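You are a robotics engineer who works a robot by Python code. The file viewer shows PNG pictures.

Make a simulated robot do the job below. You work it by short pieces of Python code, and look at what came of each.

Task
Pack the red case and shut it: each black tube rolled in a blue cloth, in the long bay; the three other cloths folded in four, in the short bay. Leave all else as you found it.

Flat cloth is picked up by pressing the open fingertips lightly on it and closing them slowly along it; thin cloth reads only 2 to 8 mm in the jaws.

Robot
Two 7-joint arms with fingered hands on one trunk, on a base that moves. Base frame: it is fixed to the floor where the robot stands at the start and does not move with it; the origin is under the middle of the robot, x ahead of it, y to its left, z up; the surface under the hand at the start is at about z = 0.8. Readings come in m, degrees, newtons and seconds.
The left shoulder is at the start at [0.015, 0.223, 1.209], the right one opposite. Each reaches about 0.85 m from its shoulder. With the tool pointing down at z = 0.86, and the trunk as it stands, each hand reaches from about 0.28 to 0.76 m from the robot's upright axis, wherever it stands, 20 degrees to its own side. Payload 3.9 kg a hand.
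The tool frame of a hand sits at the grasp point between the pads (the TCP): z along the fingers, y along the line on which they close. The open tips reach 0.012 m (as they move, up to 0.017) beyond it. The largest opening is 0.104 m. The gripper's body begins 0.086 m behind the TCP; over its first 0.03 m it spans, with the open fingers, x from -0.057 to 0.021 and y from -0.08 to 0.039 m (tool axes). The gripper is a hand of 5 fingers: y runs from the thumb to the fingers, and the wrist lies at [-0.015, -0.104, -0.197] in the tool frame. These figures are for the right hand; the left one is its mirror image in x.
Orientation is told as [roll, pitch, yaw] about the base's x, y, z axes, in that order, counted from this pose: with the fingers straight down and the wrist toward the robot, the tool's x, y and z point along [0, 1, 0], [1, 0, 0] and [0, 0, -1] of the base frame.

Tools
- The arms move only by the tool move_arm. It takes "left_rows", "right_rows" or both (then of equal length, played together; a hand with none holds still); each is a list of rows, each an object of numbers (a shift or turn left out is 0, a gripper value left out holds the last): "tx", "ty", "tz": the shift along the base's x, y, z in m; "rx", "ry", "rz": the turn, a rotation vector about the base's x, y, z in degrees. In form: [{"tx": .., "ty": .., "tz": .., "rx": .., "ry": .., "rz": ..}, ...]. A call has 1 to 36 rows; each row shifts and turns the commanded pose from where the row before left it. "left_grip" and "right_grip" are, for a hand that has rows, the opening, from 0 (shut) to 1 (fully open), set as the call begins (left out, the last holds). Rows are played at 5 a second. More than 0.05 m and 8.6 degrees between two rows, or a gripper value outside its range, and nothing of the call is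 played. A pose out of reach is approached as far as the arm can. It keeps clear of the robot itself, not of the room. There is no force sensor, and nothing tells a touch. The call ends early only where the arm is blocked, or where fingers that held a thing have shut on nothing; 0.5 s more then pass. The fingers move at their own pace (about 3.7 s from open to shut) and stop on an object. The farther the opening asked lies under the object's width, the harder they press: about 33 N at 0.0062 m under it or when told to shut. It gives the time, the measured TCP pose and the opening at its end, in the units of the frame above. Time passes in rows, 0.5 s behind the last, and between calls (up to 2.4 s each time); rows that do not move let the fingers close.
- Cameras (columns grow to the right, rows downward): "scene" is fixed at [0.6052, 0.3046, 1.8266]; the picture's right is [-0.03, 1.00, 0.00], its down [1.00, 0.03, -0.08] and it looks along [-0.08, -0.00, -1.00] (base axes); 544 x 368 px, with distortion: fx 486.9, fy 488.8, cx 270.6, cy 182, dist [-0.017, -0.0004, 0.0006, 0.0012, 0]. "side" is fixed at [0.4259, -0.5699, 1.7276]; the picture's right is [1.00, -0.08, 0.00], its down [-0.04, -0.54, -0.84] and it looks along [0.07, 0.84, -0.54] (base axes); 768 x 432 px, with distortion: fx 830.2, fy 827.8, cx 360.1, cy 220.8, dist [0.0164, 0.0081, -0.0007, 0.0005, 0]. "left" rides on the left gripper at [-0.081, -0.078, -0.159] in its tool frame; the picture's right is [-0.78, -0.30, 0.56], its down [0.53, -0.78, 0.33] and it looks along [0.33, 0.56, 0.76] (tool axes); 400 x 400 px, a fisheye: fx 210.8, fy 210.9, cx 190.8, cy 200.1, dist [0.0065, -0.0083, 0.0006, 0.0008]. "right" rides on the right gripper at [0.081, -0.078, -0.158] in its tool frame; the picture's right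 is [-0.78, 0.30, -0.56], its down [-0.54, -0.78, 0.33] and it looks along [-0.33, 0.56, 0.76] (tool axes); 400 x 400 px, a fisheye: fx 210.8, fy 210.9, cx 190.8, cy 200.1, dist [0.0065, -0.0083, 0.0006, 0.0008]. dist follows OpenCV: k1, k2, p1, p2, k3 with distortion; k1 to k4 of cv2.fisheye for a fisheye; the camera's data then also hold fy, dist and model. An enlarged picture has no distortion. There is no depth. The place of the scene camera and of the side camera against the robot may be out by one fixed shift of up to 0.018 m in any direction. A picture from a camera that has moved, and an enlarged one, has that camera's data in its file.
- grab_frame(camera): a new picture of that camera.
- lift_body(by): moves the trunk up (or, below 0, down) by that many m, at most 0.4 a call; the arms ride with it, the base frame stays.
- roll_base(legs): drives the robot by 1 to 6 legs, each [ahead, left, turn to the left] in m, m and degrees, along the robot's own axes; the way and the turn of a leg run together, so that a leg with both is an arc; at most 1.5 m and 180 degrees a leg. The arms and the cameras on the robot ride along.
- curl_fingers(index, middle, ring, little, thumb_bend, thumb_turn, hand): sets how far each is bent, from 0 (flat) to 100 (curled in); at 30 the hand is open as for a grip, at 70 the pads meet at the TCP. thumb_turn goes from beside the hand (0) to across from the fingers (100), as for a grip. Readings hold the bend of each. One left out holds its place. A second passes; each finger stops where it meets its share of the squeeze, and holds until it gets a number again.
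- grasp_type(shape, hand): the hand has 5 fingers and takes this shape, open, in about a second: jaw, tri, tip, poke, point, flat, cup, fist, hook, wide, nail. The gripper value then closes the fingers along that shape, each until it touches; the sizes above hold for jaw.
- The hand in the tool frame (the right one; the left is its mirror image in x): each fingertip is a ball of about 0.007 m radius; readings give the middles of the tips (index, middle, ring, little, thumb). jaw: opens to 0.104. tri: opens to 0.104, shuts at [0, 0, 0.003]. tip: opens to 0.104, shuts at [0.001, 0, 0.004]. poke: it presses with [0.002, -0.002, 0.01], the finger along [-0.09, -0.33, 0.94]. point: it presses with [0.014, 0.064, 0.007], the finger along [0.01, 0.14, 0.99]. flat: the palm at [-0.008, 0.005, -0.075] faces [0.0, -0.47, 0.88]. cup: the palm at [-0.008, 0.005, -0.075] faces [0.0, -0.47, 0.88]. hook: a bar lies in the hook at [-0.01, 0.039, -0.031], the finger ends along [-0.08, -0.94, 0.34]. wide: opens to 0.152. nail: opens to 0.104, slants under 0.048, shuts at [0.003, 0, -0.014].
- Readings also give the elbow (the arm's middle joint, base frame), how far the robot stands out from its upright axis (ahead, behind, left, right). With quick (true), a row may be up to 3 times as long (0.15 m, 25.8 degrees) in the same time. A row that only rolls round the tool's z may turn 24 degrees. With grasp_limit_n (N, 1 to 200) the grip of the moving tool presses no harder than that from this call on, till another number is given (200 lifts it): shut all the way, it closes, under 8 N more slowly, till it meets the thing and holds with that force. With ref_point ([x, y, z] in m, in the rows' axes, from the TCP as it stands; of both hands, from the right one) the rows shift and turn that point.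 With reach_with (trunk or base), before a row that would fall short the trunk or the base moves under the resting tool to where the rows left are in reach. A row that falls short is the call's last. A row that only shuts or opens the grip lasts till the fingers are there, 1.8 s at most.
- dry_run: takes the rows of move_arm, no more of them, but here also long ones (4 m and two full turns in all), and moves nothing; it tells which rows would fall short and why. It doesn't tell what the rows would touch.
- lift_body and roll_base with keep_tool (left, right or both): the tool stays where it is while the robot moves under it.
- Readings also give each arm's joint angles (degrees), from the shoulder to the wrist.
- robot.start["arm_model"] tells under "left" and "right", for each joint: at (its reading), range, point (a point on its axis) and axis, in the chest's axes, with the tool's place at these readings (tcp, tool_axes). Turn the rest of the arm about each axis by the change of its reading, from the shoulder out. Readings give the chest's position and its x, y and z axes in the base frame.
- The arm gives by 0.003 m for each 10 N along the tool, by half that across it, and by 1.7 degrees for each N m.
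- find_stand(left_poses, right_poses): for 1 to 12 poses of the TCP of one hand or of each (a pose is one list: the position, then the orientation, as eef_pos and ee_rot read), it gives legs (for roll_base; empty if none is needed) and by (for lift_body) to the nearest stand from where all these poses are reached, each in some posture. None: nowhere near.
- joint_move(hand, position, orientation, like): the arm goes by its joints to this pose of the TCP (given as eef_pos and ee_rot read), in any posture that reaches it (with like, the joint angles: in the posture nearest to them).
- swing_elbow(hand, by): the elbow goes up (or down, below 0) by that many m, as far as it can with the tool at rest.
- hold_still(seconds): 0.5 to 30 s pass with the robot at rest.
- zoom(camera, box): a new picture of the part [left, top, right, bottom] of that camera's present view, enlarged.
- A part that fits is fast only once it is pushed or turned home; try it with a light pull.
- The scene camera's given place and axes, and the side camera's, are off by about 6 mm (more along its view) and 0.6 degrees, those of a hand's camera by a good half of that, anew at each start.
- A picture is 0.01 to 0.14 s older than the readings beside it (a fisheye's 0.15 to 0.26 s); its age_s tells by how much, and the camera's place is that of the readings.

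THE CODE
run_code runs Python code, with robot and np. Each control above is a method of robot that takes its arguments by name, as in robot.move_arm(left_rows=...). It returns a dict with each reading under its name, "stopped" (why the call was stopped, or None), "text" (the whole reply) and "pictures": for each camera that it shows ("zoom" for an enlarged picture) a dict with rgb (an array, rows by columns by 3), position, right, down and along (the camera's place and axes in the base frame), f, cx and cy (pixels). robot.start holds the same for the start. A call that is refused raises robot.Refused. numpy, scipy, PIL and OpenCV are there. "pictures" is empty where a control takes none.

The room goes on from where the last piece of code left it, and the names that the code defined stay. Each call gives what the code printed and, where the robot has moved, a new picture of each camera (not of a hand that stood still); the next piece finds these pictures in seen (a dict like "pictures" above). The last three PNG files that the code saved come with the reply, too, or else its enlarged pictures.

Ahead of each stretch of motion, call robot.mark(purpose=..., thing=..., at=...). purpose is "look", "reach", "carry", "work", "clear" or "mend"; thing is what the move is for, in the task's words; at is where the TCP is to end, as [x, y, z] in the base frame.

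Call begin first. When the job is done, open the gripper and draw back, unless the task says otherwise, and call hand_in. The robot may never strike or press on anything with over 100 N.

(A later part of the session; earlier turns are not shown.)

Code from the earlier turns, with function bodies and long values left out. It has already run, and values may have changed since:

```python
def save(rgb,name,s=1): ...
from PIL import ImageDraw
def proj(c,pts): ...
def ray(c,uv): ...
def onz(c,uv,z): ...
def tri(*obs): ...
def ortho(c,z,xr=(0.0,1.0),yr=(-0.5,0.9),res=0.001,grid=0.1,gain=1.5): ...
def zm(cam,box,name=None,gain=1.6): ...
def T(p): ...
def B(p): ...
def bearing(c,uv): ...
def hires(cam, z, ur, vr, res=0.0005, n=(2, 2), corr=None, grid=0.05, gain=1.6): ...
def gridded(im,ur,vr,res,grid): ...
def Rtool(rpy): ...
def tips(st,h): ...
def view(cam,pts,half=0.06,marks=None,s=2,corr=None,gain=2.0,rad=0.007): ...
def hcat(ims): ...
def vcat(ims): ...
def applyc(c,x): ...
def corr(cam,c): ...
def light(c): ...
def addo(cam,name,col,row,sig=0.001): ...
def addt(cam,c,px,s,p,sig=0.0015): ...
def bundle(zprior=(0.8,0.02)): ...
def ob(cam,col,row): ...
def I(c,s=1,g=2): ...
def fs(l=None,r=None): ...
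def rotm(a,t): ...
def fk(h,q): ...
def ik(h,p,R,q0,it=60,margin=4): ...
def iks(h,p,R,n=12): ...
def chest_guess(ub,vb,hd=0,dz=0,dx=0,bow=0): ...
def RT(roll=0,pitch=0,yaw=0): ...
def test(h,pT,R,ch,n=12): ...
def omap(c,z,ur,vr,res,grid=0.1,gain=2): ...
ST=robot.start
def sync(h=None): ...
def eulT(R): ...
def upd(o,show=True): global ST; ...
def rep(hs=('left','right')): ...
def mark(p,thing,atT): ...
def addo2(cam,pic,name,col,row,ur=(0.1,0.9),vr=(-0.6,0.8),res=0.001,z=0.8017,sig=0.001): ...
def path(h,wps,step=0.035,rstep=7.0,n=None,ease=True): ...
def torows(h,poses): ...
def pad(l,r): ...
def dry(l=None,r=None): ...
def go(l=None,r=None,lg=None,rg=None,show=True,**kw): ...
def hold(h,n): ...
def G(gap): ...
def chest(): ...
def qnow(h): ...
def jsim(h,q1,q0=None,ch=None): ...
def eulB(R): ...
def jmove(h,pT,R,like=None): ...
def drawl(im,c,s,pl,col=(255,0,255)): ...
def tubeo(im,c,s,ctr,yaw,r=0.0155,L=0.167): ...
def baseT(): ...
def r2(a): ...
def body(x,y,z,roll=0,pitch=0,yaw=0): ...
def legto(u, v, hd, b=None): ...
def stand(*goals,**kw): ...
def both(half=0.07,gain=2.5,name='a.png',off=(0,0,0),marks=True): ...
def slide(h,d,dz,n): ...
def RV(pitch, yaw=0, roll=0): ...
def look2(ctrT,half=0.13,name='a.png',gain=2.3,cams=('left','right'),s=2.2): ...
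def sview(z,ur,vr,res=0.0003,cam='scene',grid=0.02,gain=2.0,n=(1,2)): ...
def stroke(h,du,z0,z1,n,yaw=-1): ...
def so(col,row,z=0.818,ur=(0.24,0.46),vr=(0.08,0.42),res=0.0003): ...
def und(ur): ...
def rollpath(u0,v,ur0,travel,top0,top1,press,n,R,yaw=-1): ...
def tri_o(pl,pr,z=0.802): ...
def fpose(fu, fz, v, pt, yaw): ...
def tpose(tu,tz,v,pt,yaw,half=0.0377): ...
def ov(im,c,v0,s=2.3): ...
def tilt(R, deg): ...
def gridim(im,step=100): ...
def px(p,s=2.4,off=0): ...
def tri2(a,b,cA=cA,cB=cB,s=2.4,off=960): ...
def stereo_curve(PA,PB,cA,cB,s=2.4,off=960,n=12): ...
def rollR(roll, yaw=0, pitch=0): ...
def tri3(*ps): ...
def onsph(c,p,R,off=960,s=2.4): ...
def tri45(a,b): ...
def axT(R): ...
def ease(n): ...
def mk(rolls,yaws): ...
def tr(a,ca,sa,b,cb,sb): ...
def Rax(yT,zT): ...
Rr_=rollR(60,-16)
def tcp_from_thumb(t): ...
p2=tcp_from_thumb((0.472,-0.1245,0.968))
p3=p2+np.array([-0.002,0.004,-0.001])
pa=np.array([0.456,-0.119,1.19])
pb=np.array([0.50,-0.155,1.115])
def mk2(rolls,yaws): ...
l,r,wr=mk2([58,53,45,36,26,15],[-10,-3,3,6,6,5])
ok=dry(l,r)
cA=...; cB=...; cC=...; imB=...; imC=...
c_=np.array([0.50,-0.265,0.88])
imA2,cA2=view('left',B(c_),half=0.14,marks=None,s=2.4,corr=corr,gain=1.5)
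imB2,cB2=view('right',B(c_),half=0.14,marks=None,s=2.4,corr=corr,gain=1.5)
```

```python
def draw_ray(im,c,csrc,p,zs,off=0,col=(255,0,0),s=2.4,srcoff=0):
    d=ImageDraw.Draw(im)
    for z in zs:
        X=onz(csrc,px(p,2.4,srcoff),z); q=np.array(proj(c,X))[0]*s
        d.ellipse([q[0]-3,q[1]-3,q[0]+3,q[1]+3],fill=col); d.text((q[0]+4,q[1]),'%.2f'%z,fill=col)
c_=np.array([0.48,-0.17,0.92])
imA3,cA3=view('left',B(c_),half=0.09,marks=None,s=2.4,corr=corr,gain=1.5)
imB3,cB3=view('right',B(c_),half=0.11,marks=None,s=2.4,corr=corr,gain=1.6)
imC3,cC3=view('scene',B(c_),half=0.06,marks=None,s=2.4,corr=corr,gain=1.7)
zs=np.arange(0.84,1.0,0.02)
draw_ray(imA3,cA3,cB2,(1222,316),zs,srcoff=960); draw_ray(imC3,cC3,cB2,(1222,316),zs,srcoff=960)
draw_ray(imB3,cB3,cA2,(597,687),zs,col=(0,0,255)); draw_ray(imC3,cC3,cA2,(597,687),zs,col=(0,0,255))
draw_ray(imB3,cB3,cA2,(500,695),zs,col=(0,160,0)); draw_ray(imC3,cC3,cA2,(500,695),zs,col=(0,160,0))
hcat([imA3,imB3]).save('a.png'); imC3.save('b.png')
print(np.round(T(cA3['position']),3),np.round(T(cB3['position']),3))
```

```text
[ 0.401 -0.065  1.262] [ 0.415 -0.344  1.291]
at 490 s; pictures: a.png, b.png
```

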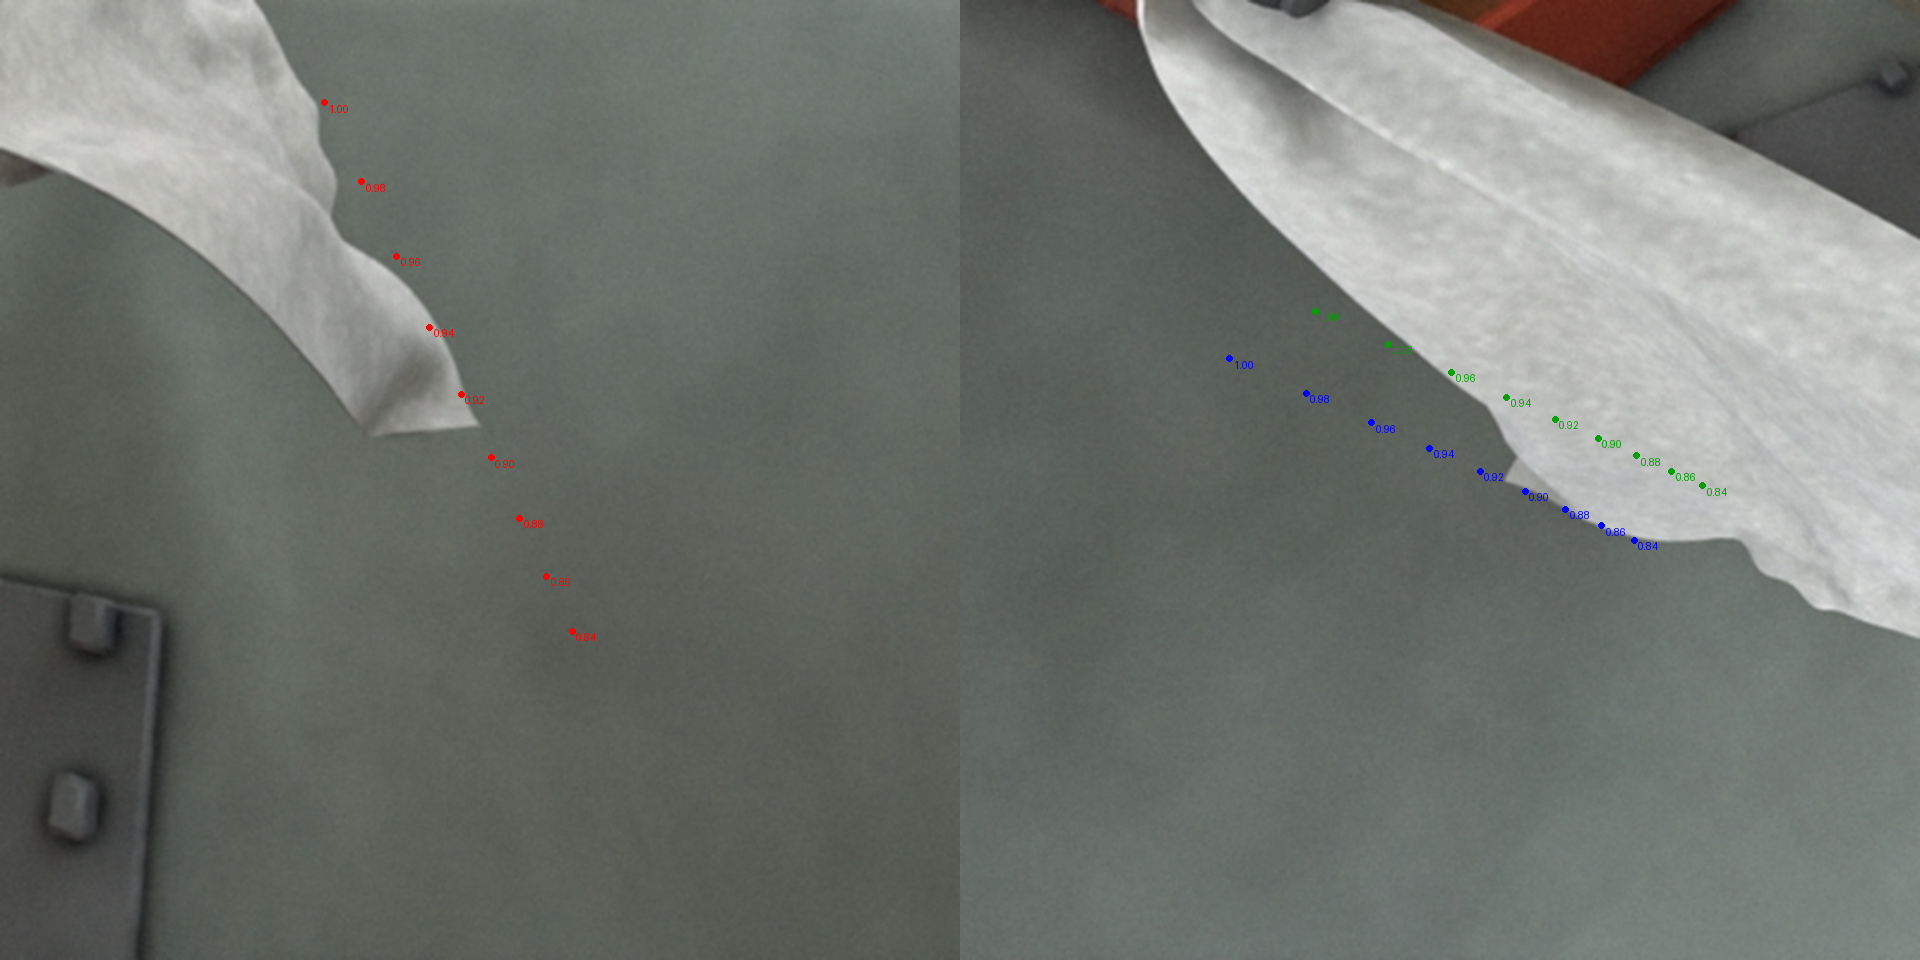

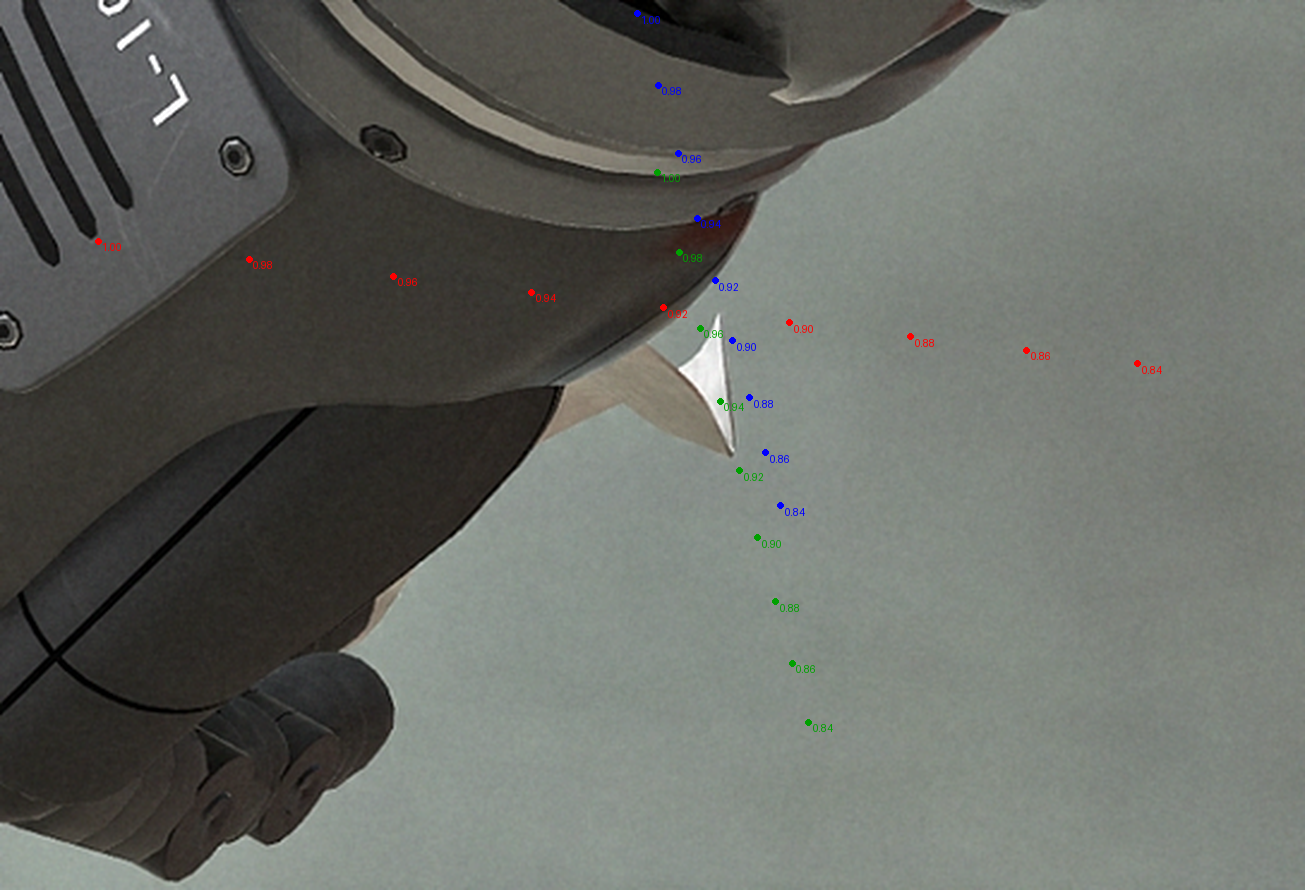

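```python
sync()
seq=[(0.515,1.075),(0.518,1.038),(0.488,1.018),(0.442,1.003),(0.397,0.975),(0.362,0.945),(0.342,0.928)]
wl=[];wr=[]
for k_,(u_,z_) in enumerate(seq):
    f_=min(1,(k_+1)/3)
    wl.append(((u_,-0.156,z_),rollR(22*f_,-82,-10))); wr.append(((u_,-0.378,z_),rollR(15-5*f_,5,3*f_)))
l=path('left',wl,n=24); r=path('right',wr,n=24)
if dry(l,r):
    mark('work','white cloth',wr[-1][0])
    go(l,r)
    c_=np.array([0.41,-0.265,0.83])
    imA,cA=view('left',B(c_),half=0.17,marks=None,s=2.4,corr=corr,gain=1.6)
    imB,cB=view('right',B(c_),half=0.17,marks=None,s=2.4,corr=corr,gain=1.7)
    hcat([imA,imB]).save('a.png')
    sview(0.803,(0.28,0.56),(-0.44,-0.08),res=0.0003,gain=1.7).save('b.png')
```

```text
DRY 24 rows: every row is in reach
   left errT [-0.0002 -0.0004  0.0019] ang 0.5
   right errT [-0.      0.0007  0.0015] ang 0.5
t 495.2 stopped None | baseT [-0.0231 -0.1473] -9.9 chest z 1.2109
  left T [ 0.3418 -0.1564  0.9299] [ 22.5  -9.7 -86. ] gap 0.0 q [58.3, 50.7, -80.5, 134.6, 34.7, -49.0, 10.2] elbowT [0.26 0.28 1.09]
  right T [ 0.342  -0.3773  0.9295] [9.9 2.5 5.4] gap 0.0 q [103.5, 58.5, -123.0, 128.0, 48.4, -44.7, 76.4] elbowT [ 0.09 -0.67  1.24]
at 498 s; pictures: scene, right, left, side, a.png, b.png
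```

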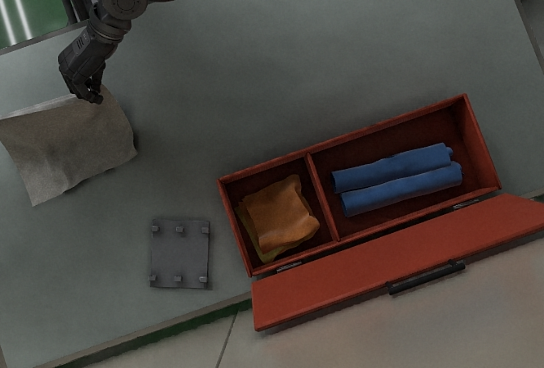

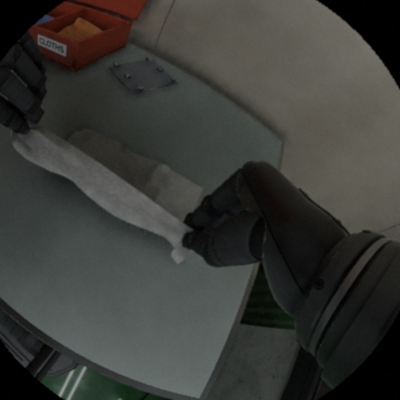

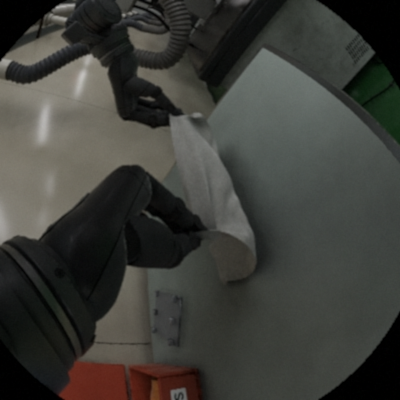

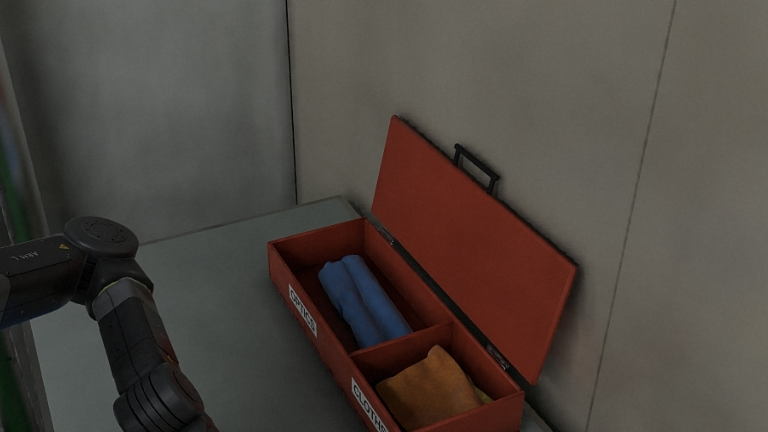

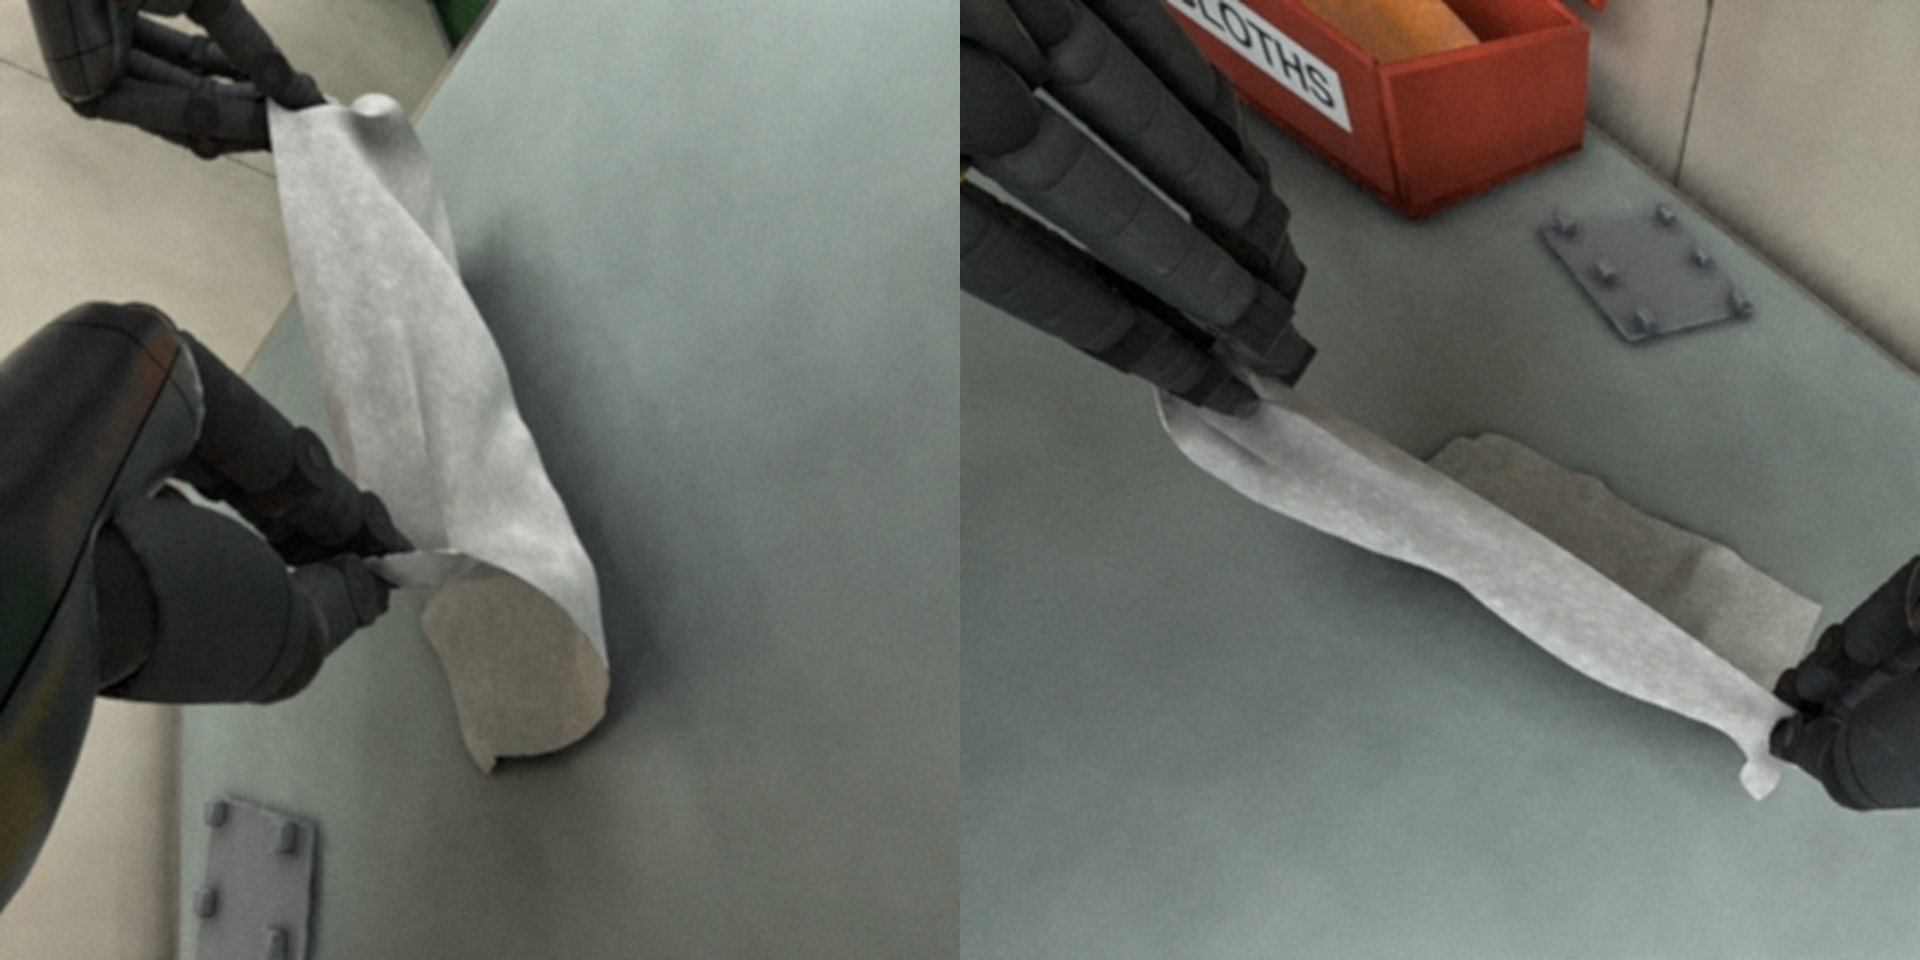

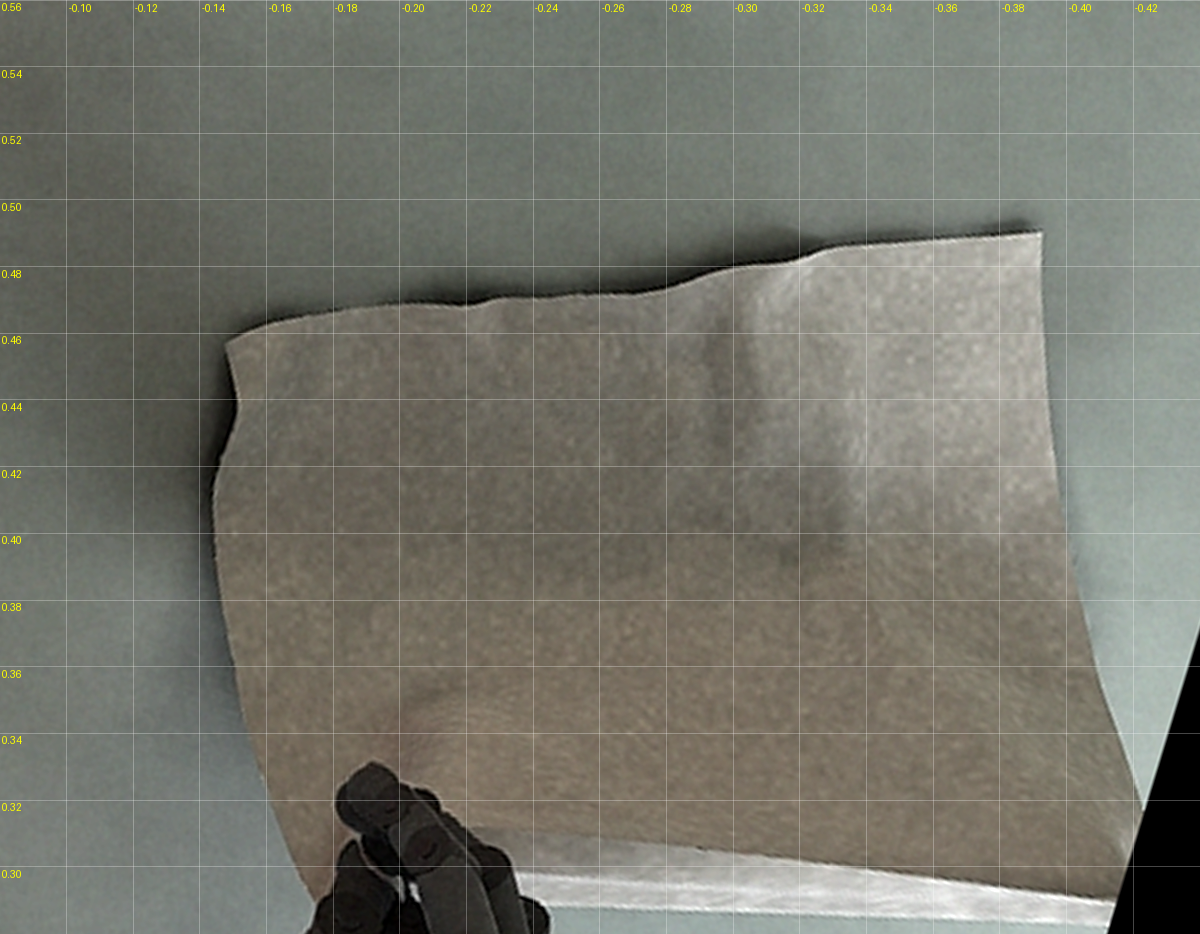

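```python
sync()
dd=np.array([0.992,0.129,0])
fL=np.array([0.437,-0.163,0]); fR=np.array([0.468,-0.381,0])
seq=[(-0.076,0.902),(-0.045,0.873),(-0.015,0.845),(0.0,0.824)]
wl=[];wr=[]
for k_,(s_,z_) in enumerate(seq):
    f_=(k_+1)/len(seq)
    a_=fL+dd*s_; a_[2]=z_; b_=fR+dd*s_; b_[2]=z_
    a_[1]+=0.012*(1-f_); b_[1]+=0.012*(1-f_)
    wl.append((a_,rollR(22,-82+5*f_,-10))); wr.append((b_,rollR(10-6*f_,5+2*f_,3+9*f_)))
l=path('left',wl,n=14); r=path('right',wr,n=14)
print(np.round([np.linalg.norm(a[0]-b[0]) for a,b in zip(l,r)],3))
if dry(l,r):
    mark('work','white cloth',wr[-1][0])
    go(l,r)
    c_=np.array([0.42,-0.265,0.81])
    imA,cA=view('left',B(c_),half=0.15,marks=None,s=2.4,corr=corr,gain=1.6)
    imB,cB=view('right',B(c_),half=0.15,marks=None,s=2.4,corr=corr,gain=1.7)
    hcat([imA,imB]).save('a.png')
    sview(0.805,(0.30,0.54),(-0.44,-0.08),res=0.0003,gain=1.7).save('b.png')
```

```text
[0.22  0.22  0.219 0.218 0.218 0.219 0.22  0.22  0.22  0.22  0.22  0.22  0.22  0.22 ]
DRY 14 rows: every row is in reach
   left errT [ 0.0013 -0.0003 -0.0007] ang 0.2
   right errT [ 0.0002 -0.0005 -0.0006] ang 0.4
t 503.3 stopped None | baseT [-0.0231 -0.1473] -9.9 chest z 1.2123
  left T [ 0.4383 -0.1633  0.8233] [ 22.3  -9.1 -80.6] gap 0.0 q [52.3, 42.5, -82.7, 107.4, 31.5, -34.0, 4.5] elbowT [0.27 0.24 1.06]
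  right T [ 0.4682 -0.3815  0.8234] [ 4.3 12.3  8. ] gap 0.0 q [90.4, 33.0, -122.0, 85.8, 73.5, -36.5, 49.4] elbowT [ 0.21 -0.58  1.2 ]
at 504 s; pictures: scene, right, left, side, a.png, b.png
```

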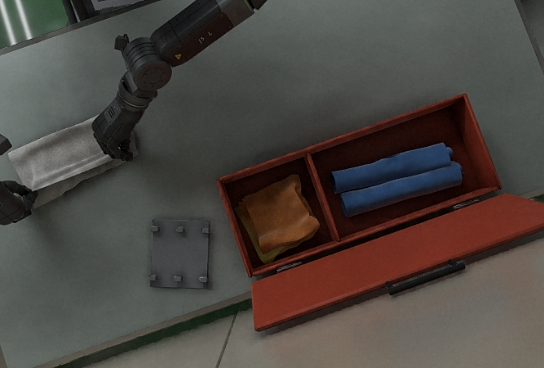

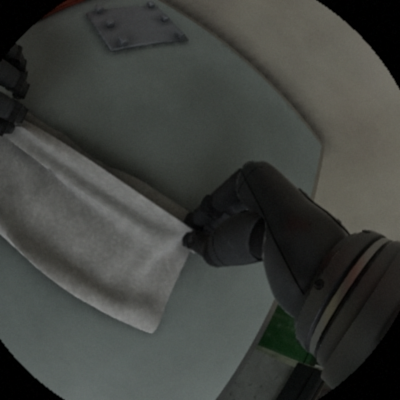

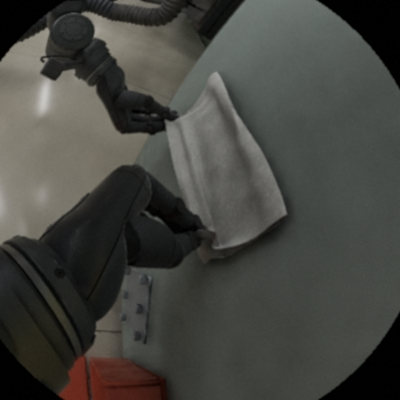

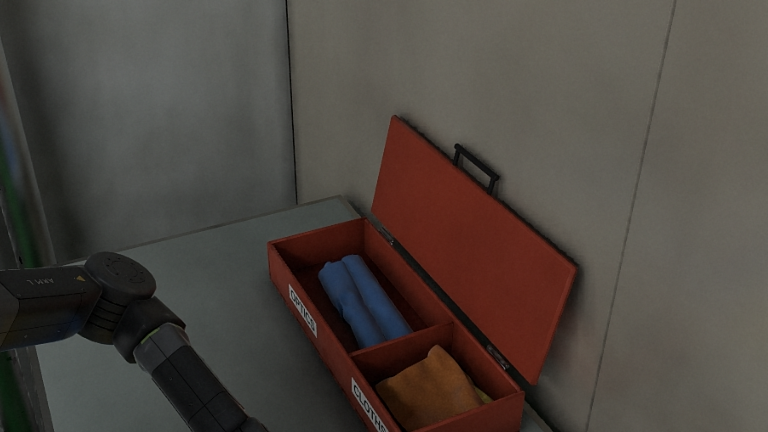

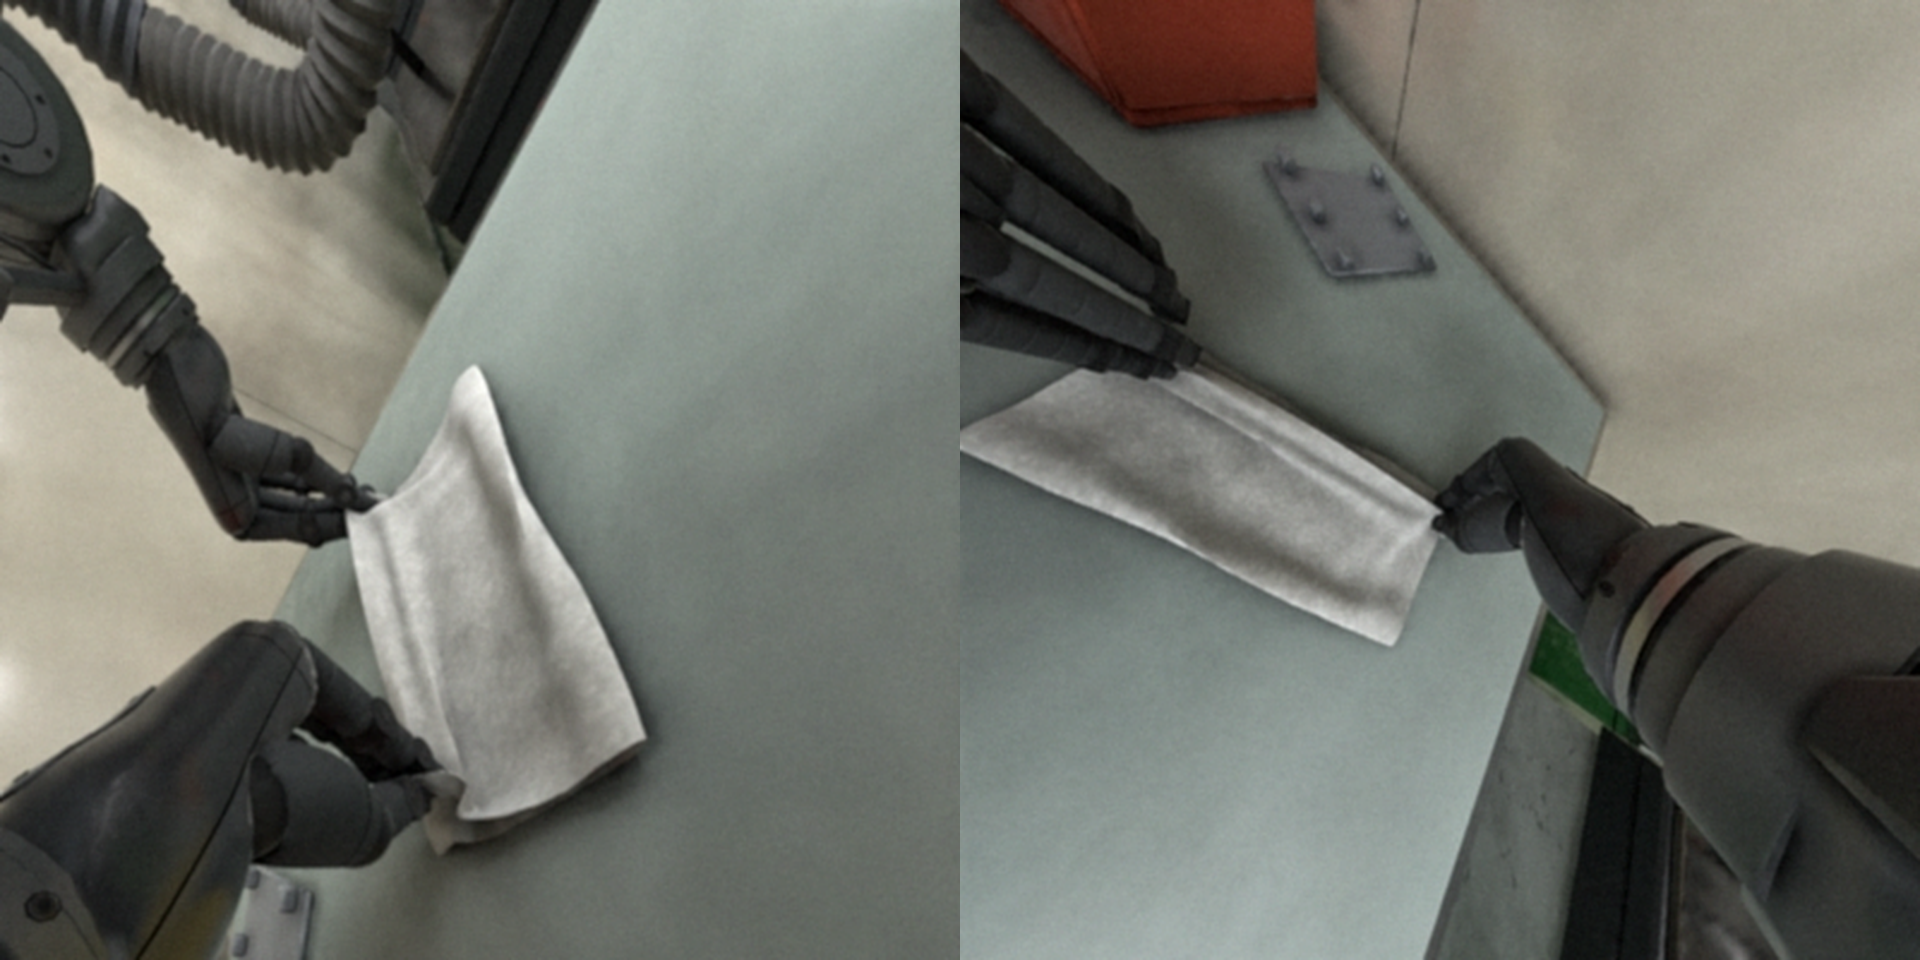

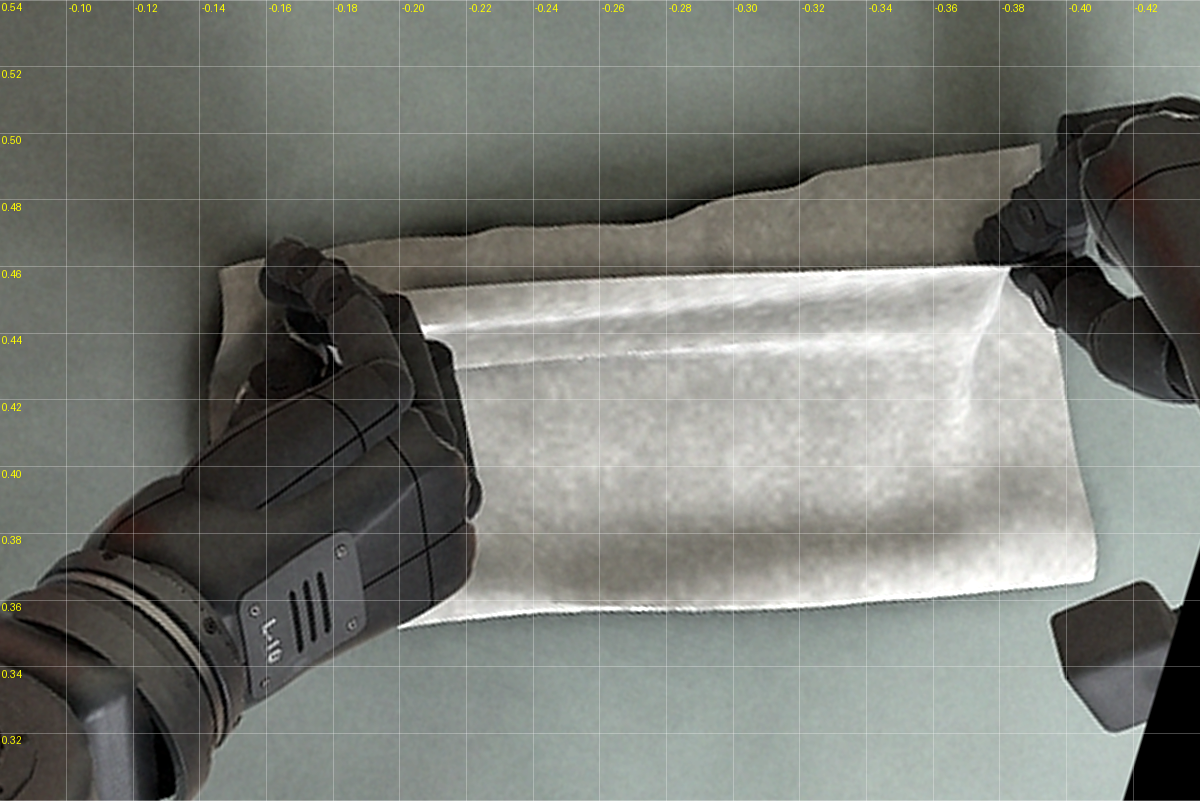

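```python
sync()
RLf=rollR(22,-77,-10); RRf=rollR(4,7,12)
a_=np.array([0.439,-0.1615,0.823]); b_=np.array([0.476,-0.379,0.823])
go(path('left',[(a_,RLf)],n=2),path('right',[(b_,RRf)],n=2),show=False)
mark('clear','white cloth',[0.47,-0.50,0.96])
go(hold('left',4),hold('right',4),lg=G(0.026),rg=G(0.028),show=False)
l=path('left',[(a_+[0.004,0.008,0.02],RLf),(a_+[0.0,0.0,0.075],rollR(12,-80,-6))],n=6)
r=path('right',[(b_+[0.010,-0.006,0.02],RRf),(b_+[0.01,-0.06,0.09],rollR(2,5,5))],n=6)
go(l,r)
c_=np.array([0.42,-0.265,0.81])
imA,cA=view('left',B(c_),half=0.15,marks=None,s=2.4,corr=corr,gain=1.6)
imB,cB=view('right',B(c_),half=0.15,marks=None,s=2.4,corr=corr,gain=1.7)
hcat([imA,imB]).save('a.png')
sview(0.805,(0.30,0.54),(-0.44,-0.08),res=0.0003,gain=1.7).save('b.png')
sview(0.805,(0.30,0.54),(-0.44,-0.08),res=0.0003,gain=1.7,cam='right').save('c.png')
```

```text
left errT [-0.0006  0.0035 -0.0015] ang 0.5
   right errT [ 0.0008 -0.0001 -0.0001] ang 0.3
t 508.6 stopped None | baseT [-0.0231 -0.1473] -9.9 chest z 1.2118
  left T [ 0.4384 -0.158   0.8965] [ 12.1  -5.4 -81.2] gap 0.0265 q [69.7, 44.5, -87.1, 109.3, 62.9, -40.3, -5.1] elbowT [0.3  0.24 1.12]
  right T [ 0.4868 -0.4391  0.9129] [2.  4.7 5.2] gap 0.0286 q [100.4, 42.9, -121.0, 92.8, 72.0, -38.8, 47.9] elbowT [ 0.17 -0.62  1.24]
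at 509 s; pictures: scene, right, left, side, a.png, b.png, c.png
```

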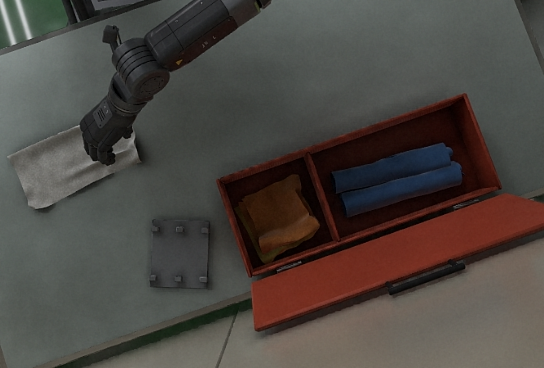

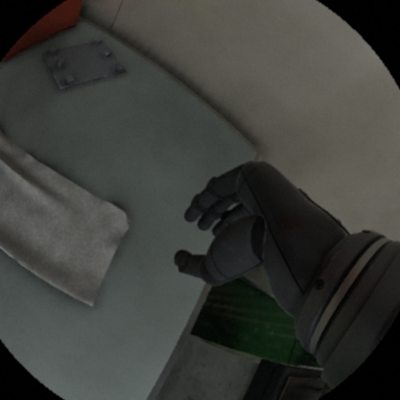

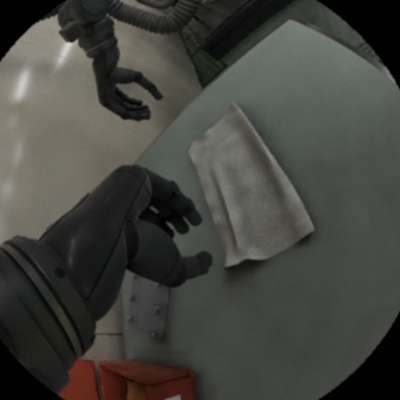

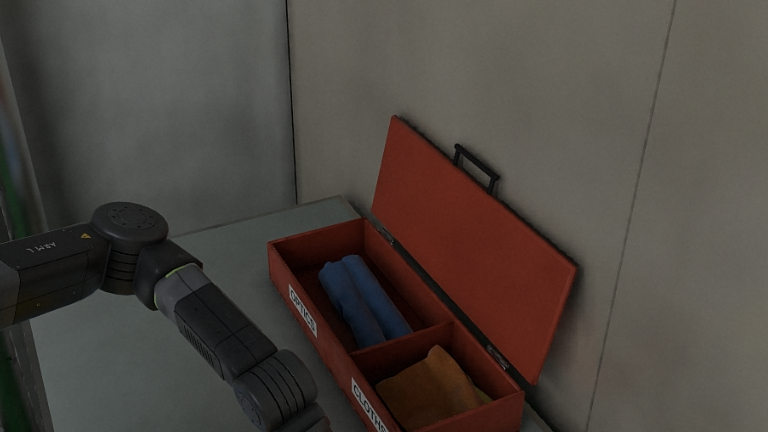

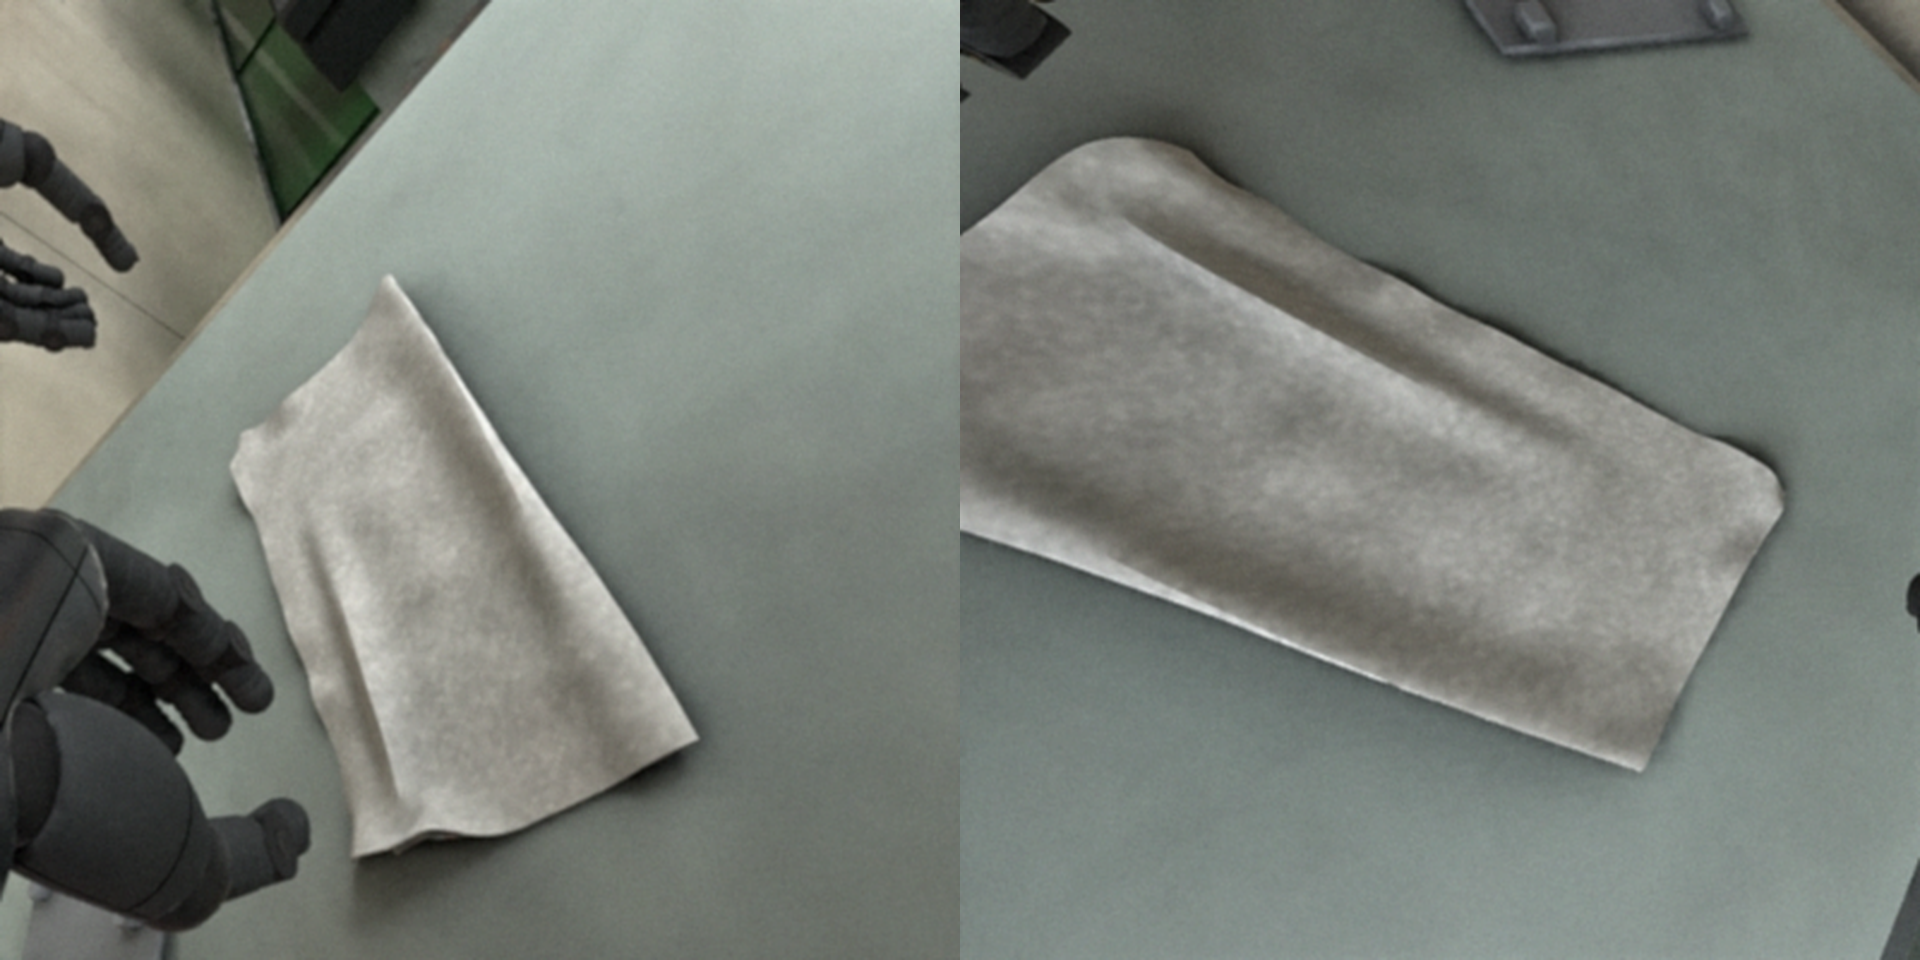

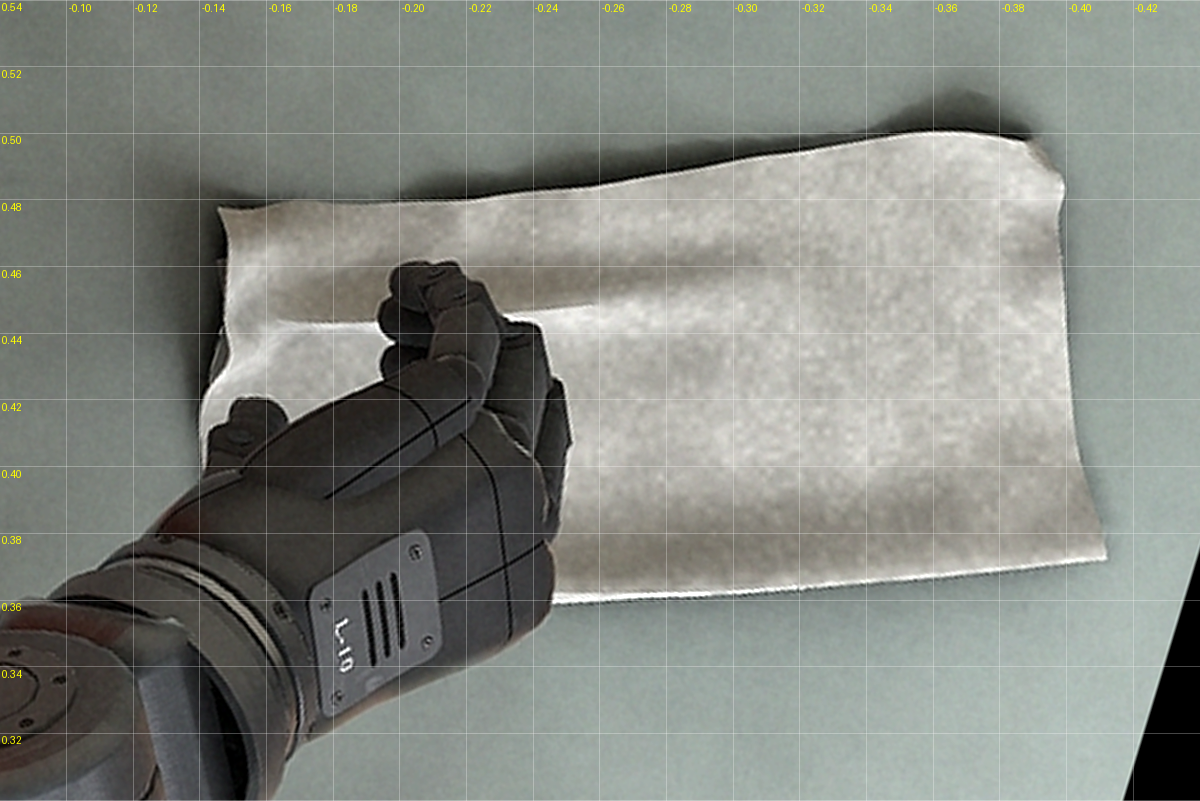

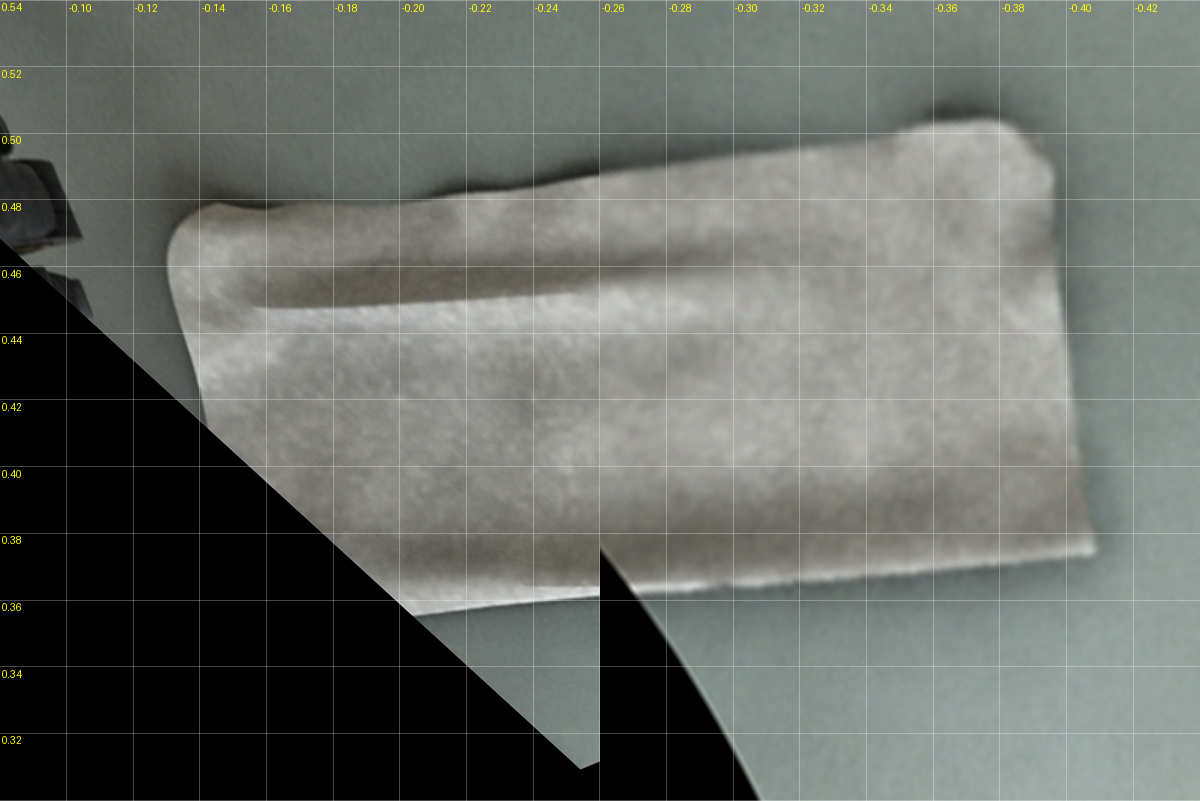

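```python
sync()
Rp=RT(0,0,-84.5)
pp=np.array([0.422,-0.272,0.8116])
l=path('left',[((0.428,-0.235,0.885),rollR(4,-83,-2)),(pp+[0,0,0.025],Rp),(pp,Rp)],n=12)
r=path('right',[((0.44,-0.50,0.97),RT(0,0,-3))],n=12)
if dry(l,r):
    mark('reach','white cloth',pp)
    go(l,r,lg=G(0.078))
    print([np.round(T(p),4) for p in tips(ST,'left')])
    go(hold('left',16),None,lg=0)
    imA,cA=view('left',B(pp+[0,0,0.01]),half=0.10,marks=None,s=2.4,corr=corr,gain=1.9)
    imB,cB=view('right',B(pp+[0,0,0.01]),half=0.12,marks=None,s=2.4,corr=corr,gain=1.9)
    hcat([imA,imB]).save('a.png')
    sview(0.805,(0.30,0.54),(-0.44,-0.08),res=0.0003,gain=1.7).save('b.png')
```

```text
DRY 12 rows: every row is in reach
   left errT [ 0.0003 -0.0011  0.0007] ang 0.1
   right errT [-0.0004 -0.0007 -0.0004] ang 0.3
t 511.8 stopped None | baseT [-0.0231 -0.1472] -9.9 chest z 1.2115
  left T [ 0.4223 -0.2731  0.8123] [  0.   -0.1 -84.6] gap 0.0789 q [65.7, 19.6, -89.8, 82.0, 76.5, -42.4, -15.0] elbowT [0.33 0.11 1.08]
  right T [ 0.4396 -0.5007  0.9696] [ 0.2  0.2 -3.2] gap 0.0286 q [109.3, 58.0, -121.7, 107.5, 63.0, -46.5, 56.6] elbowT [ 0.09 -0.66  1.26]
[array([ 0.4205, -0.3199,  0.8086]), array([ 0.4376, -0.3177,  0.8081]), array([ 0.4549, -0.3157,  0.812 ]), array([ 0.4684, -0.3151,  0.8268]), array([ 0.4173, -0.2265,  0.8099])]
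   left errT [ 0.0008 -0.0009  0.0014] ang 0.1
t 518.4 stopped None | baseT [-0.0231 -0.1473] -9.9 chest z 1.2116
  left T [ 0.4228 -0.2729  0.813 ] [  0.    0.1 -84.6] gap 0.0 q [65.9, 19.6, -89.9, 81.9, 76.4, -42.6, -14.8] elbowT [0.33 0.11 1.08]
at 518 s; pictures: scene, right, left, side, a.png, b.png
```

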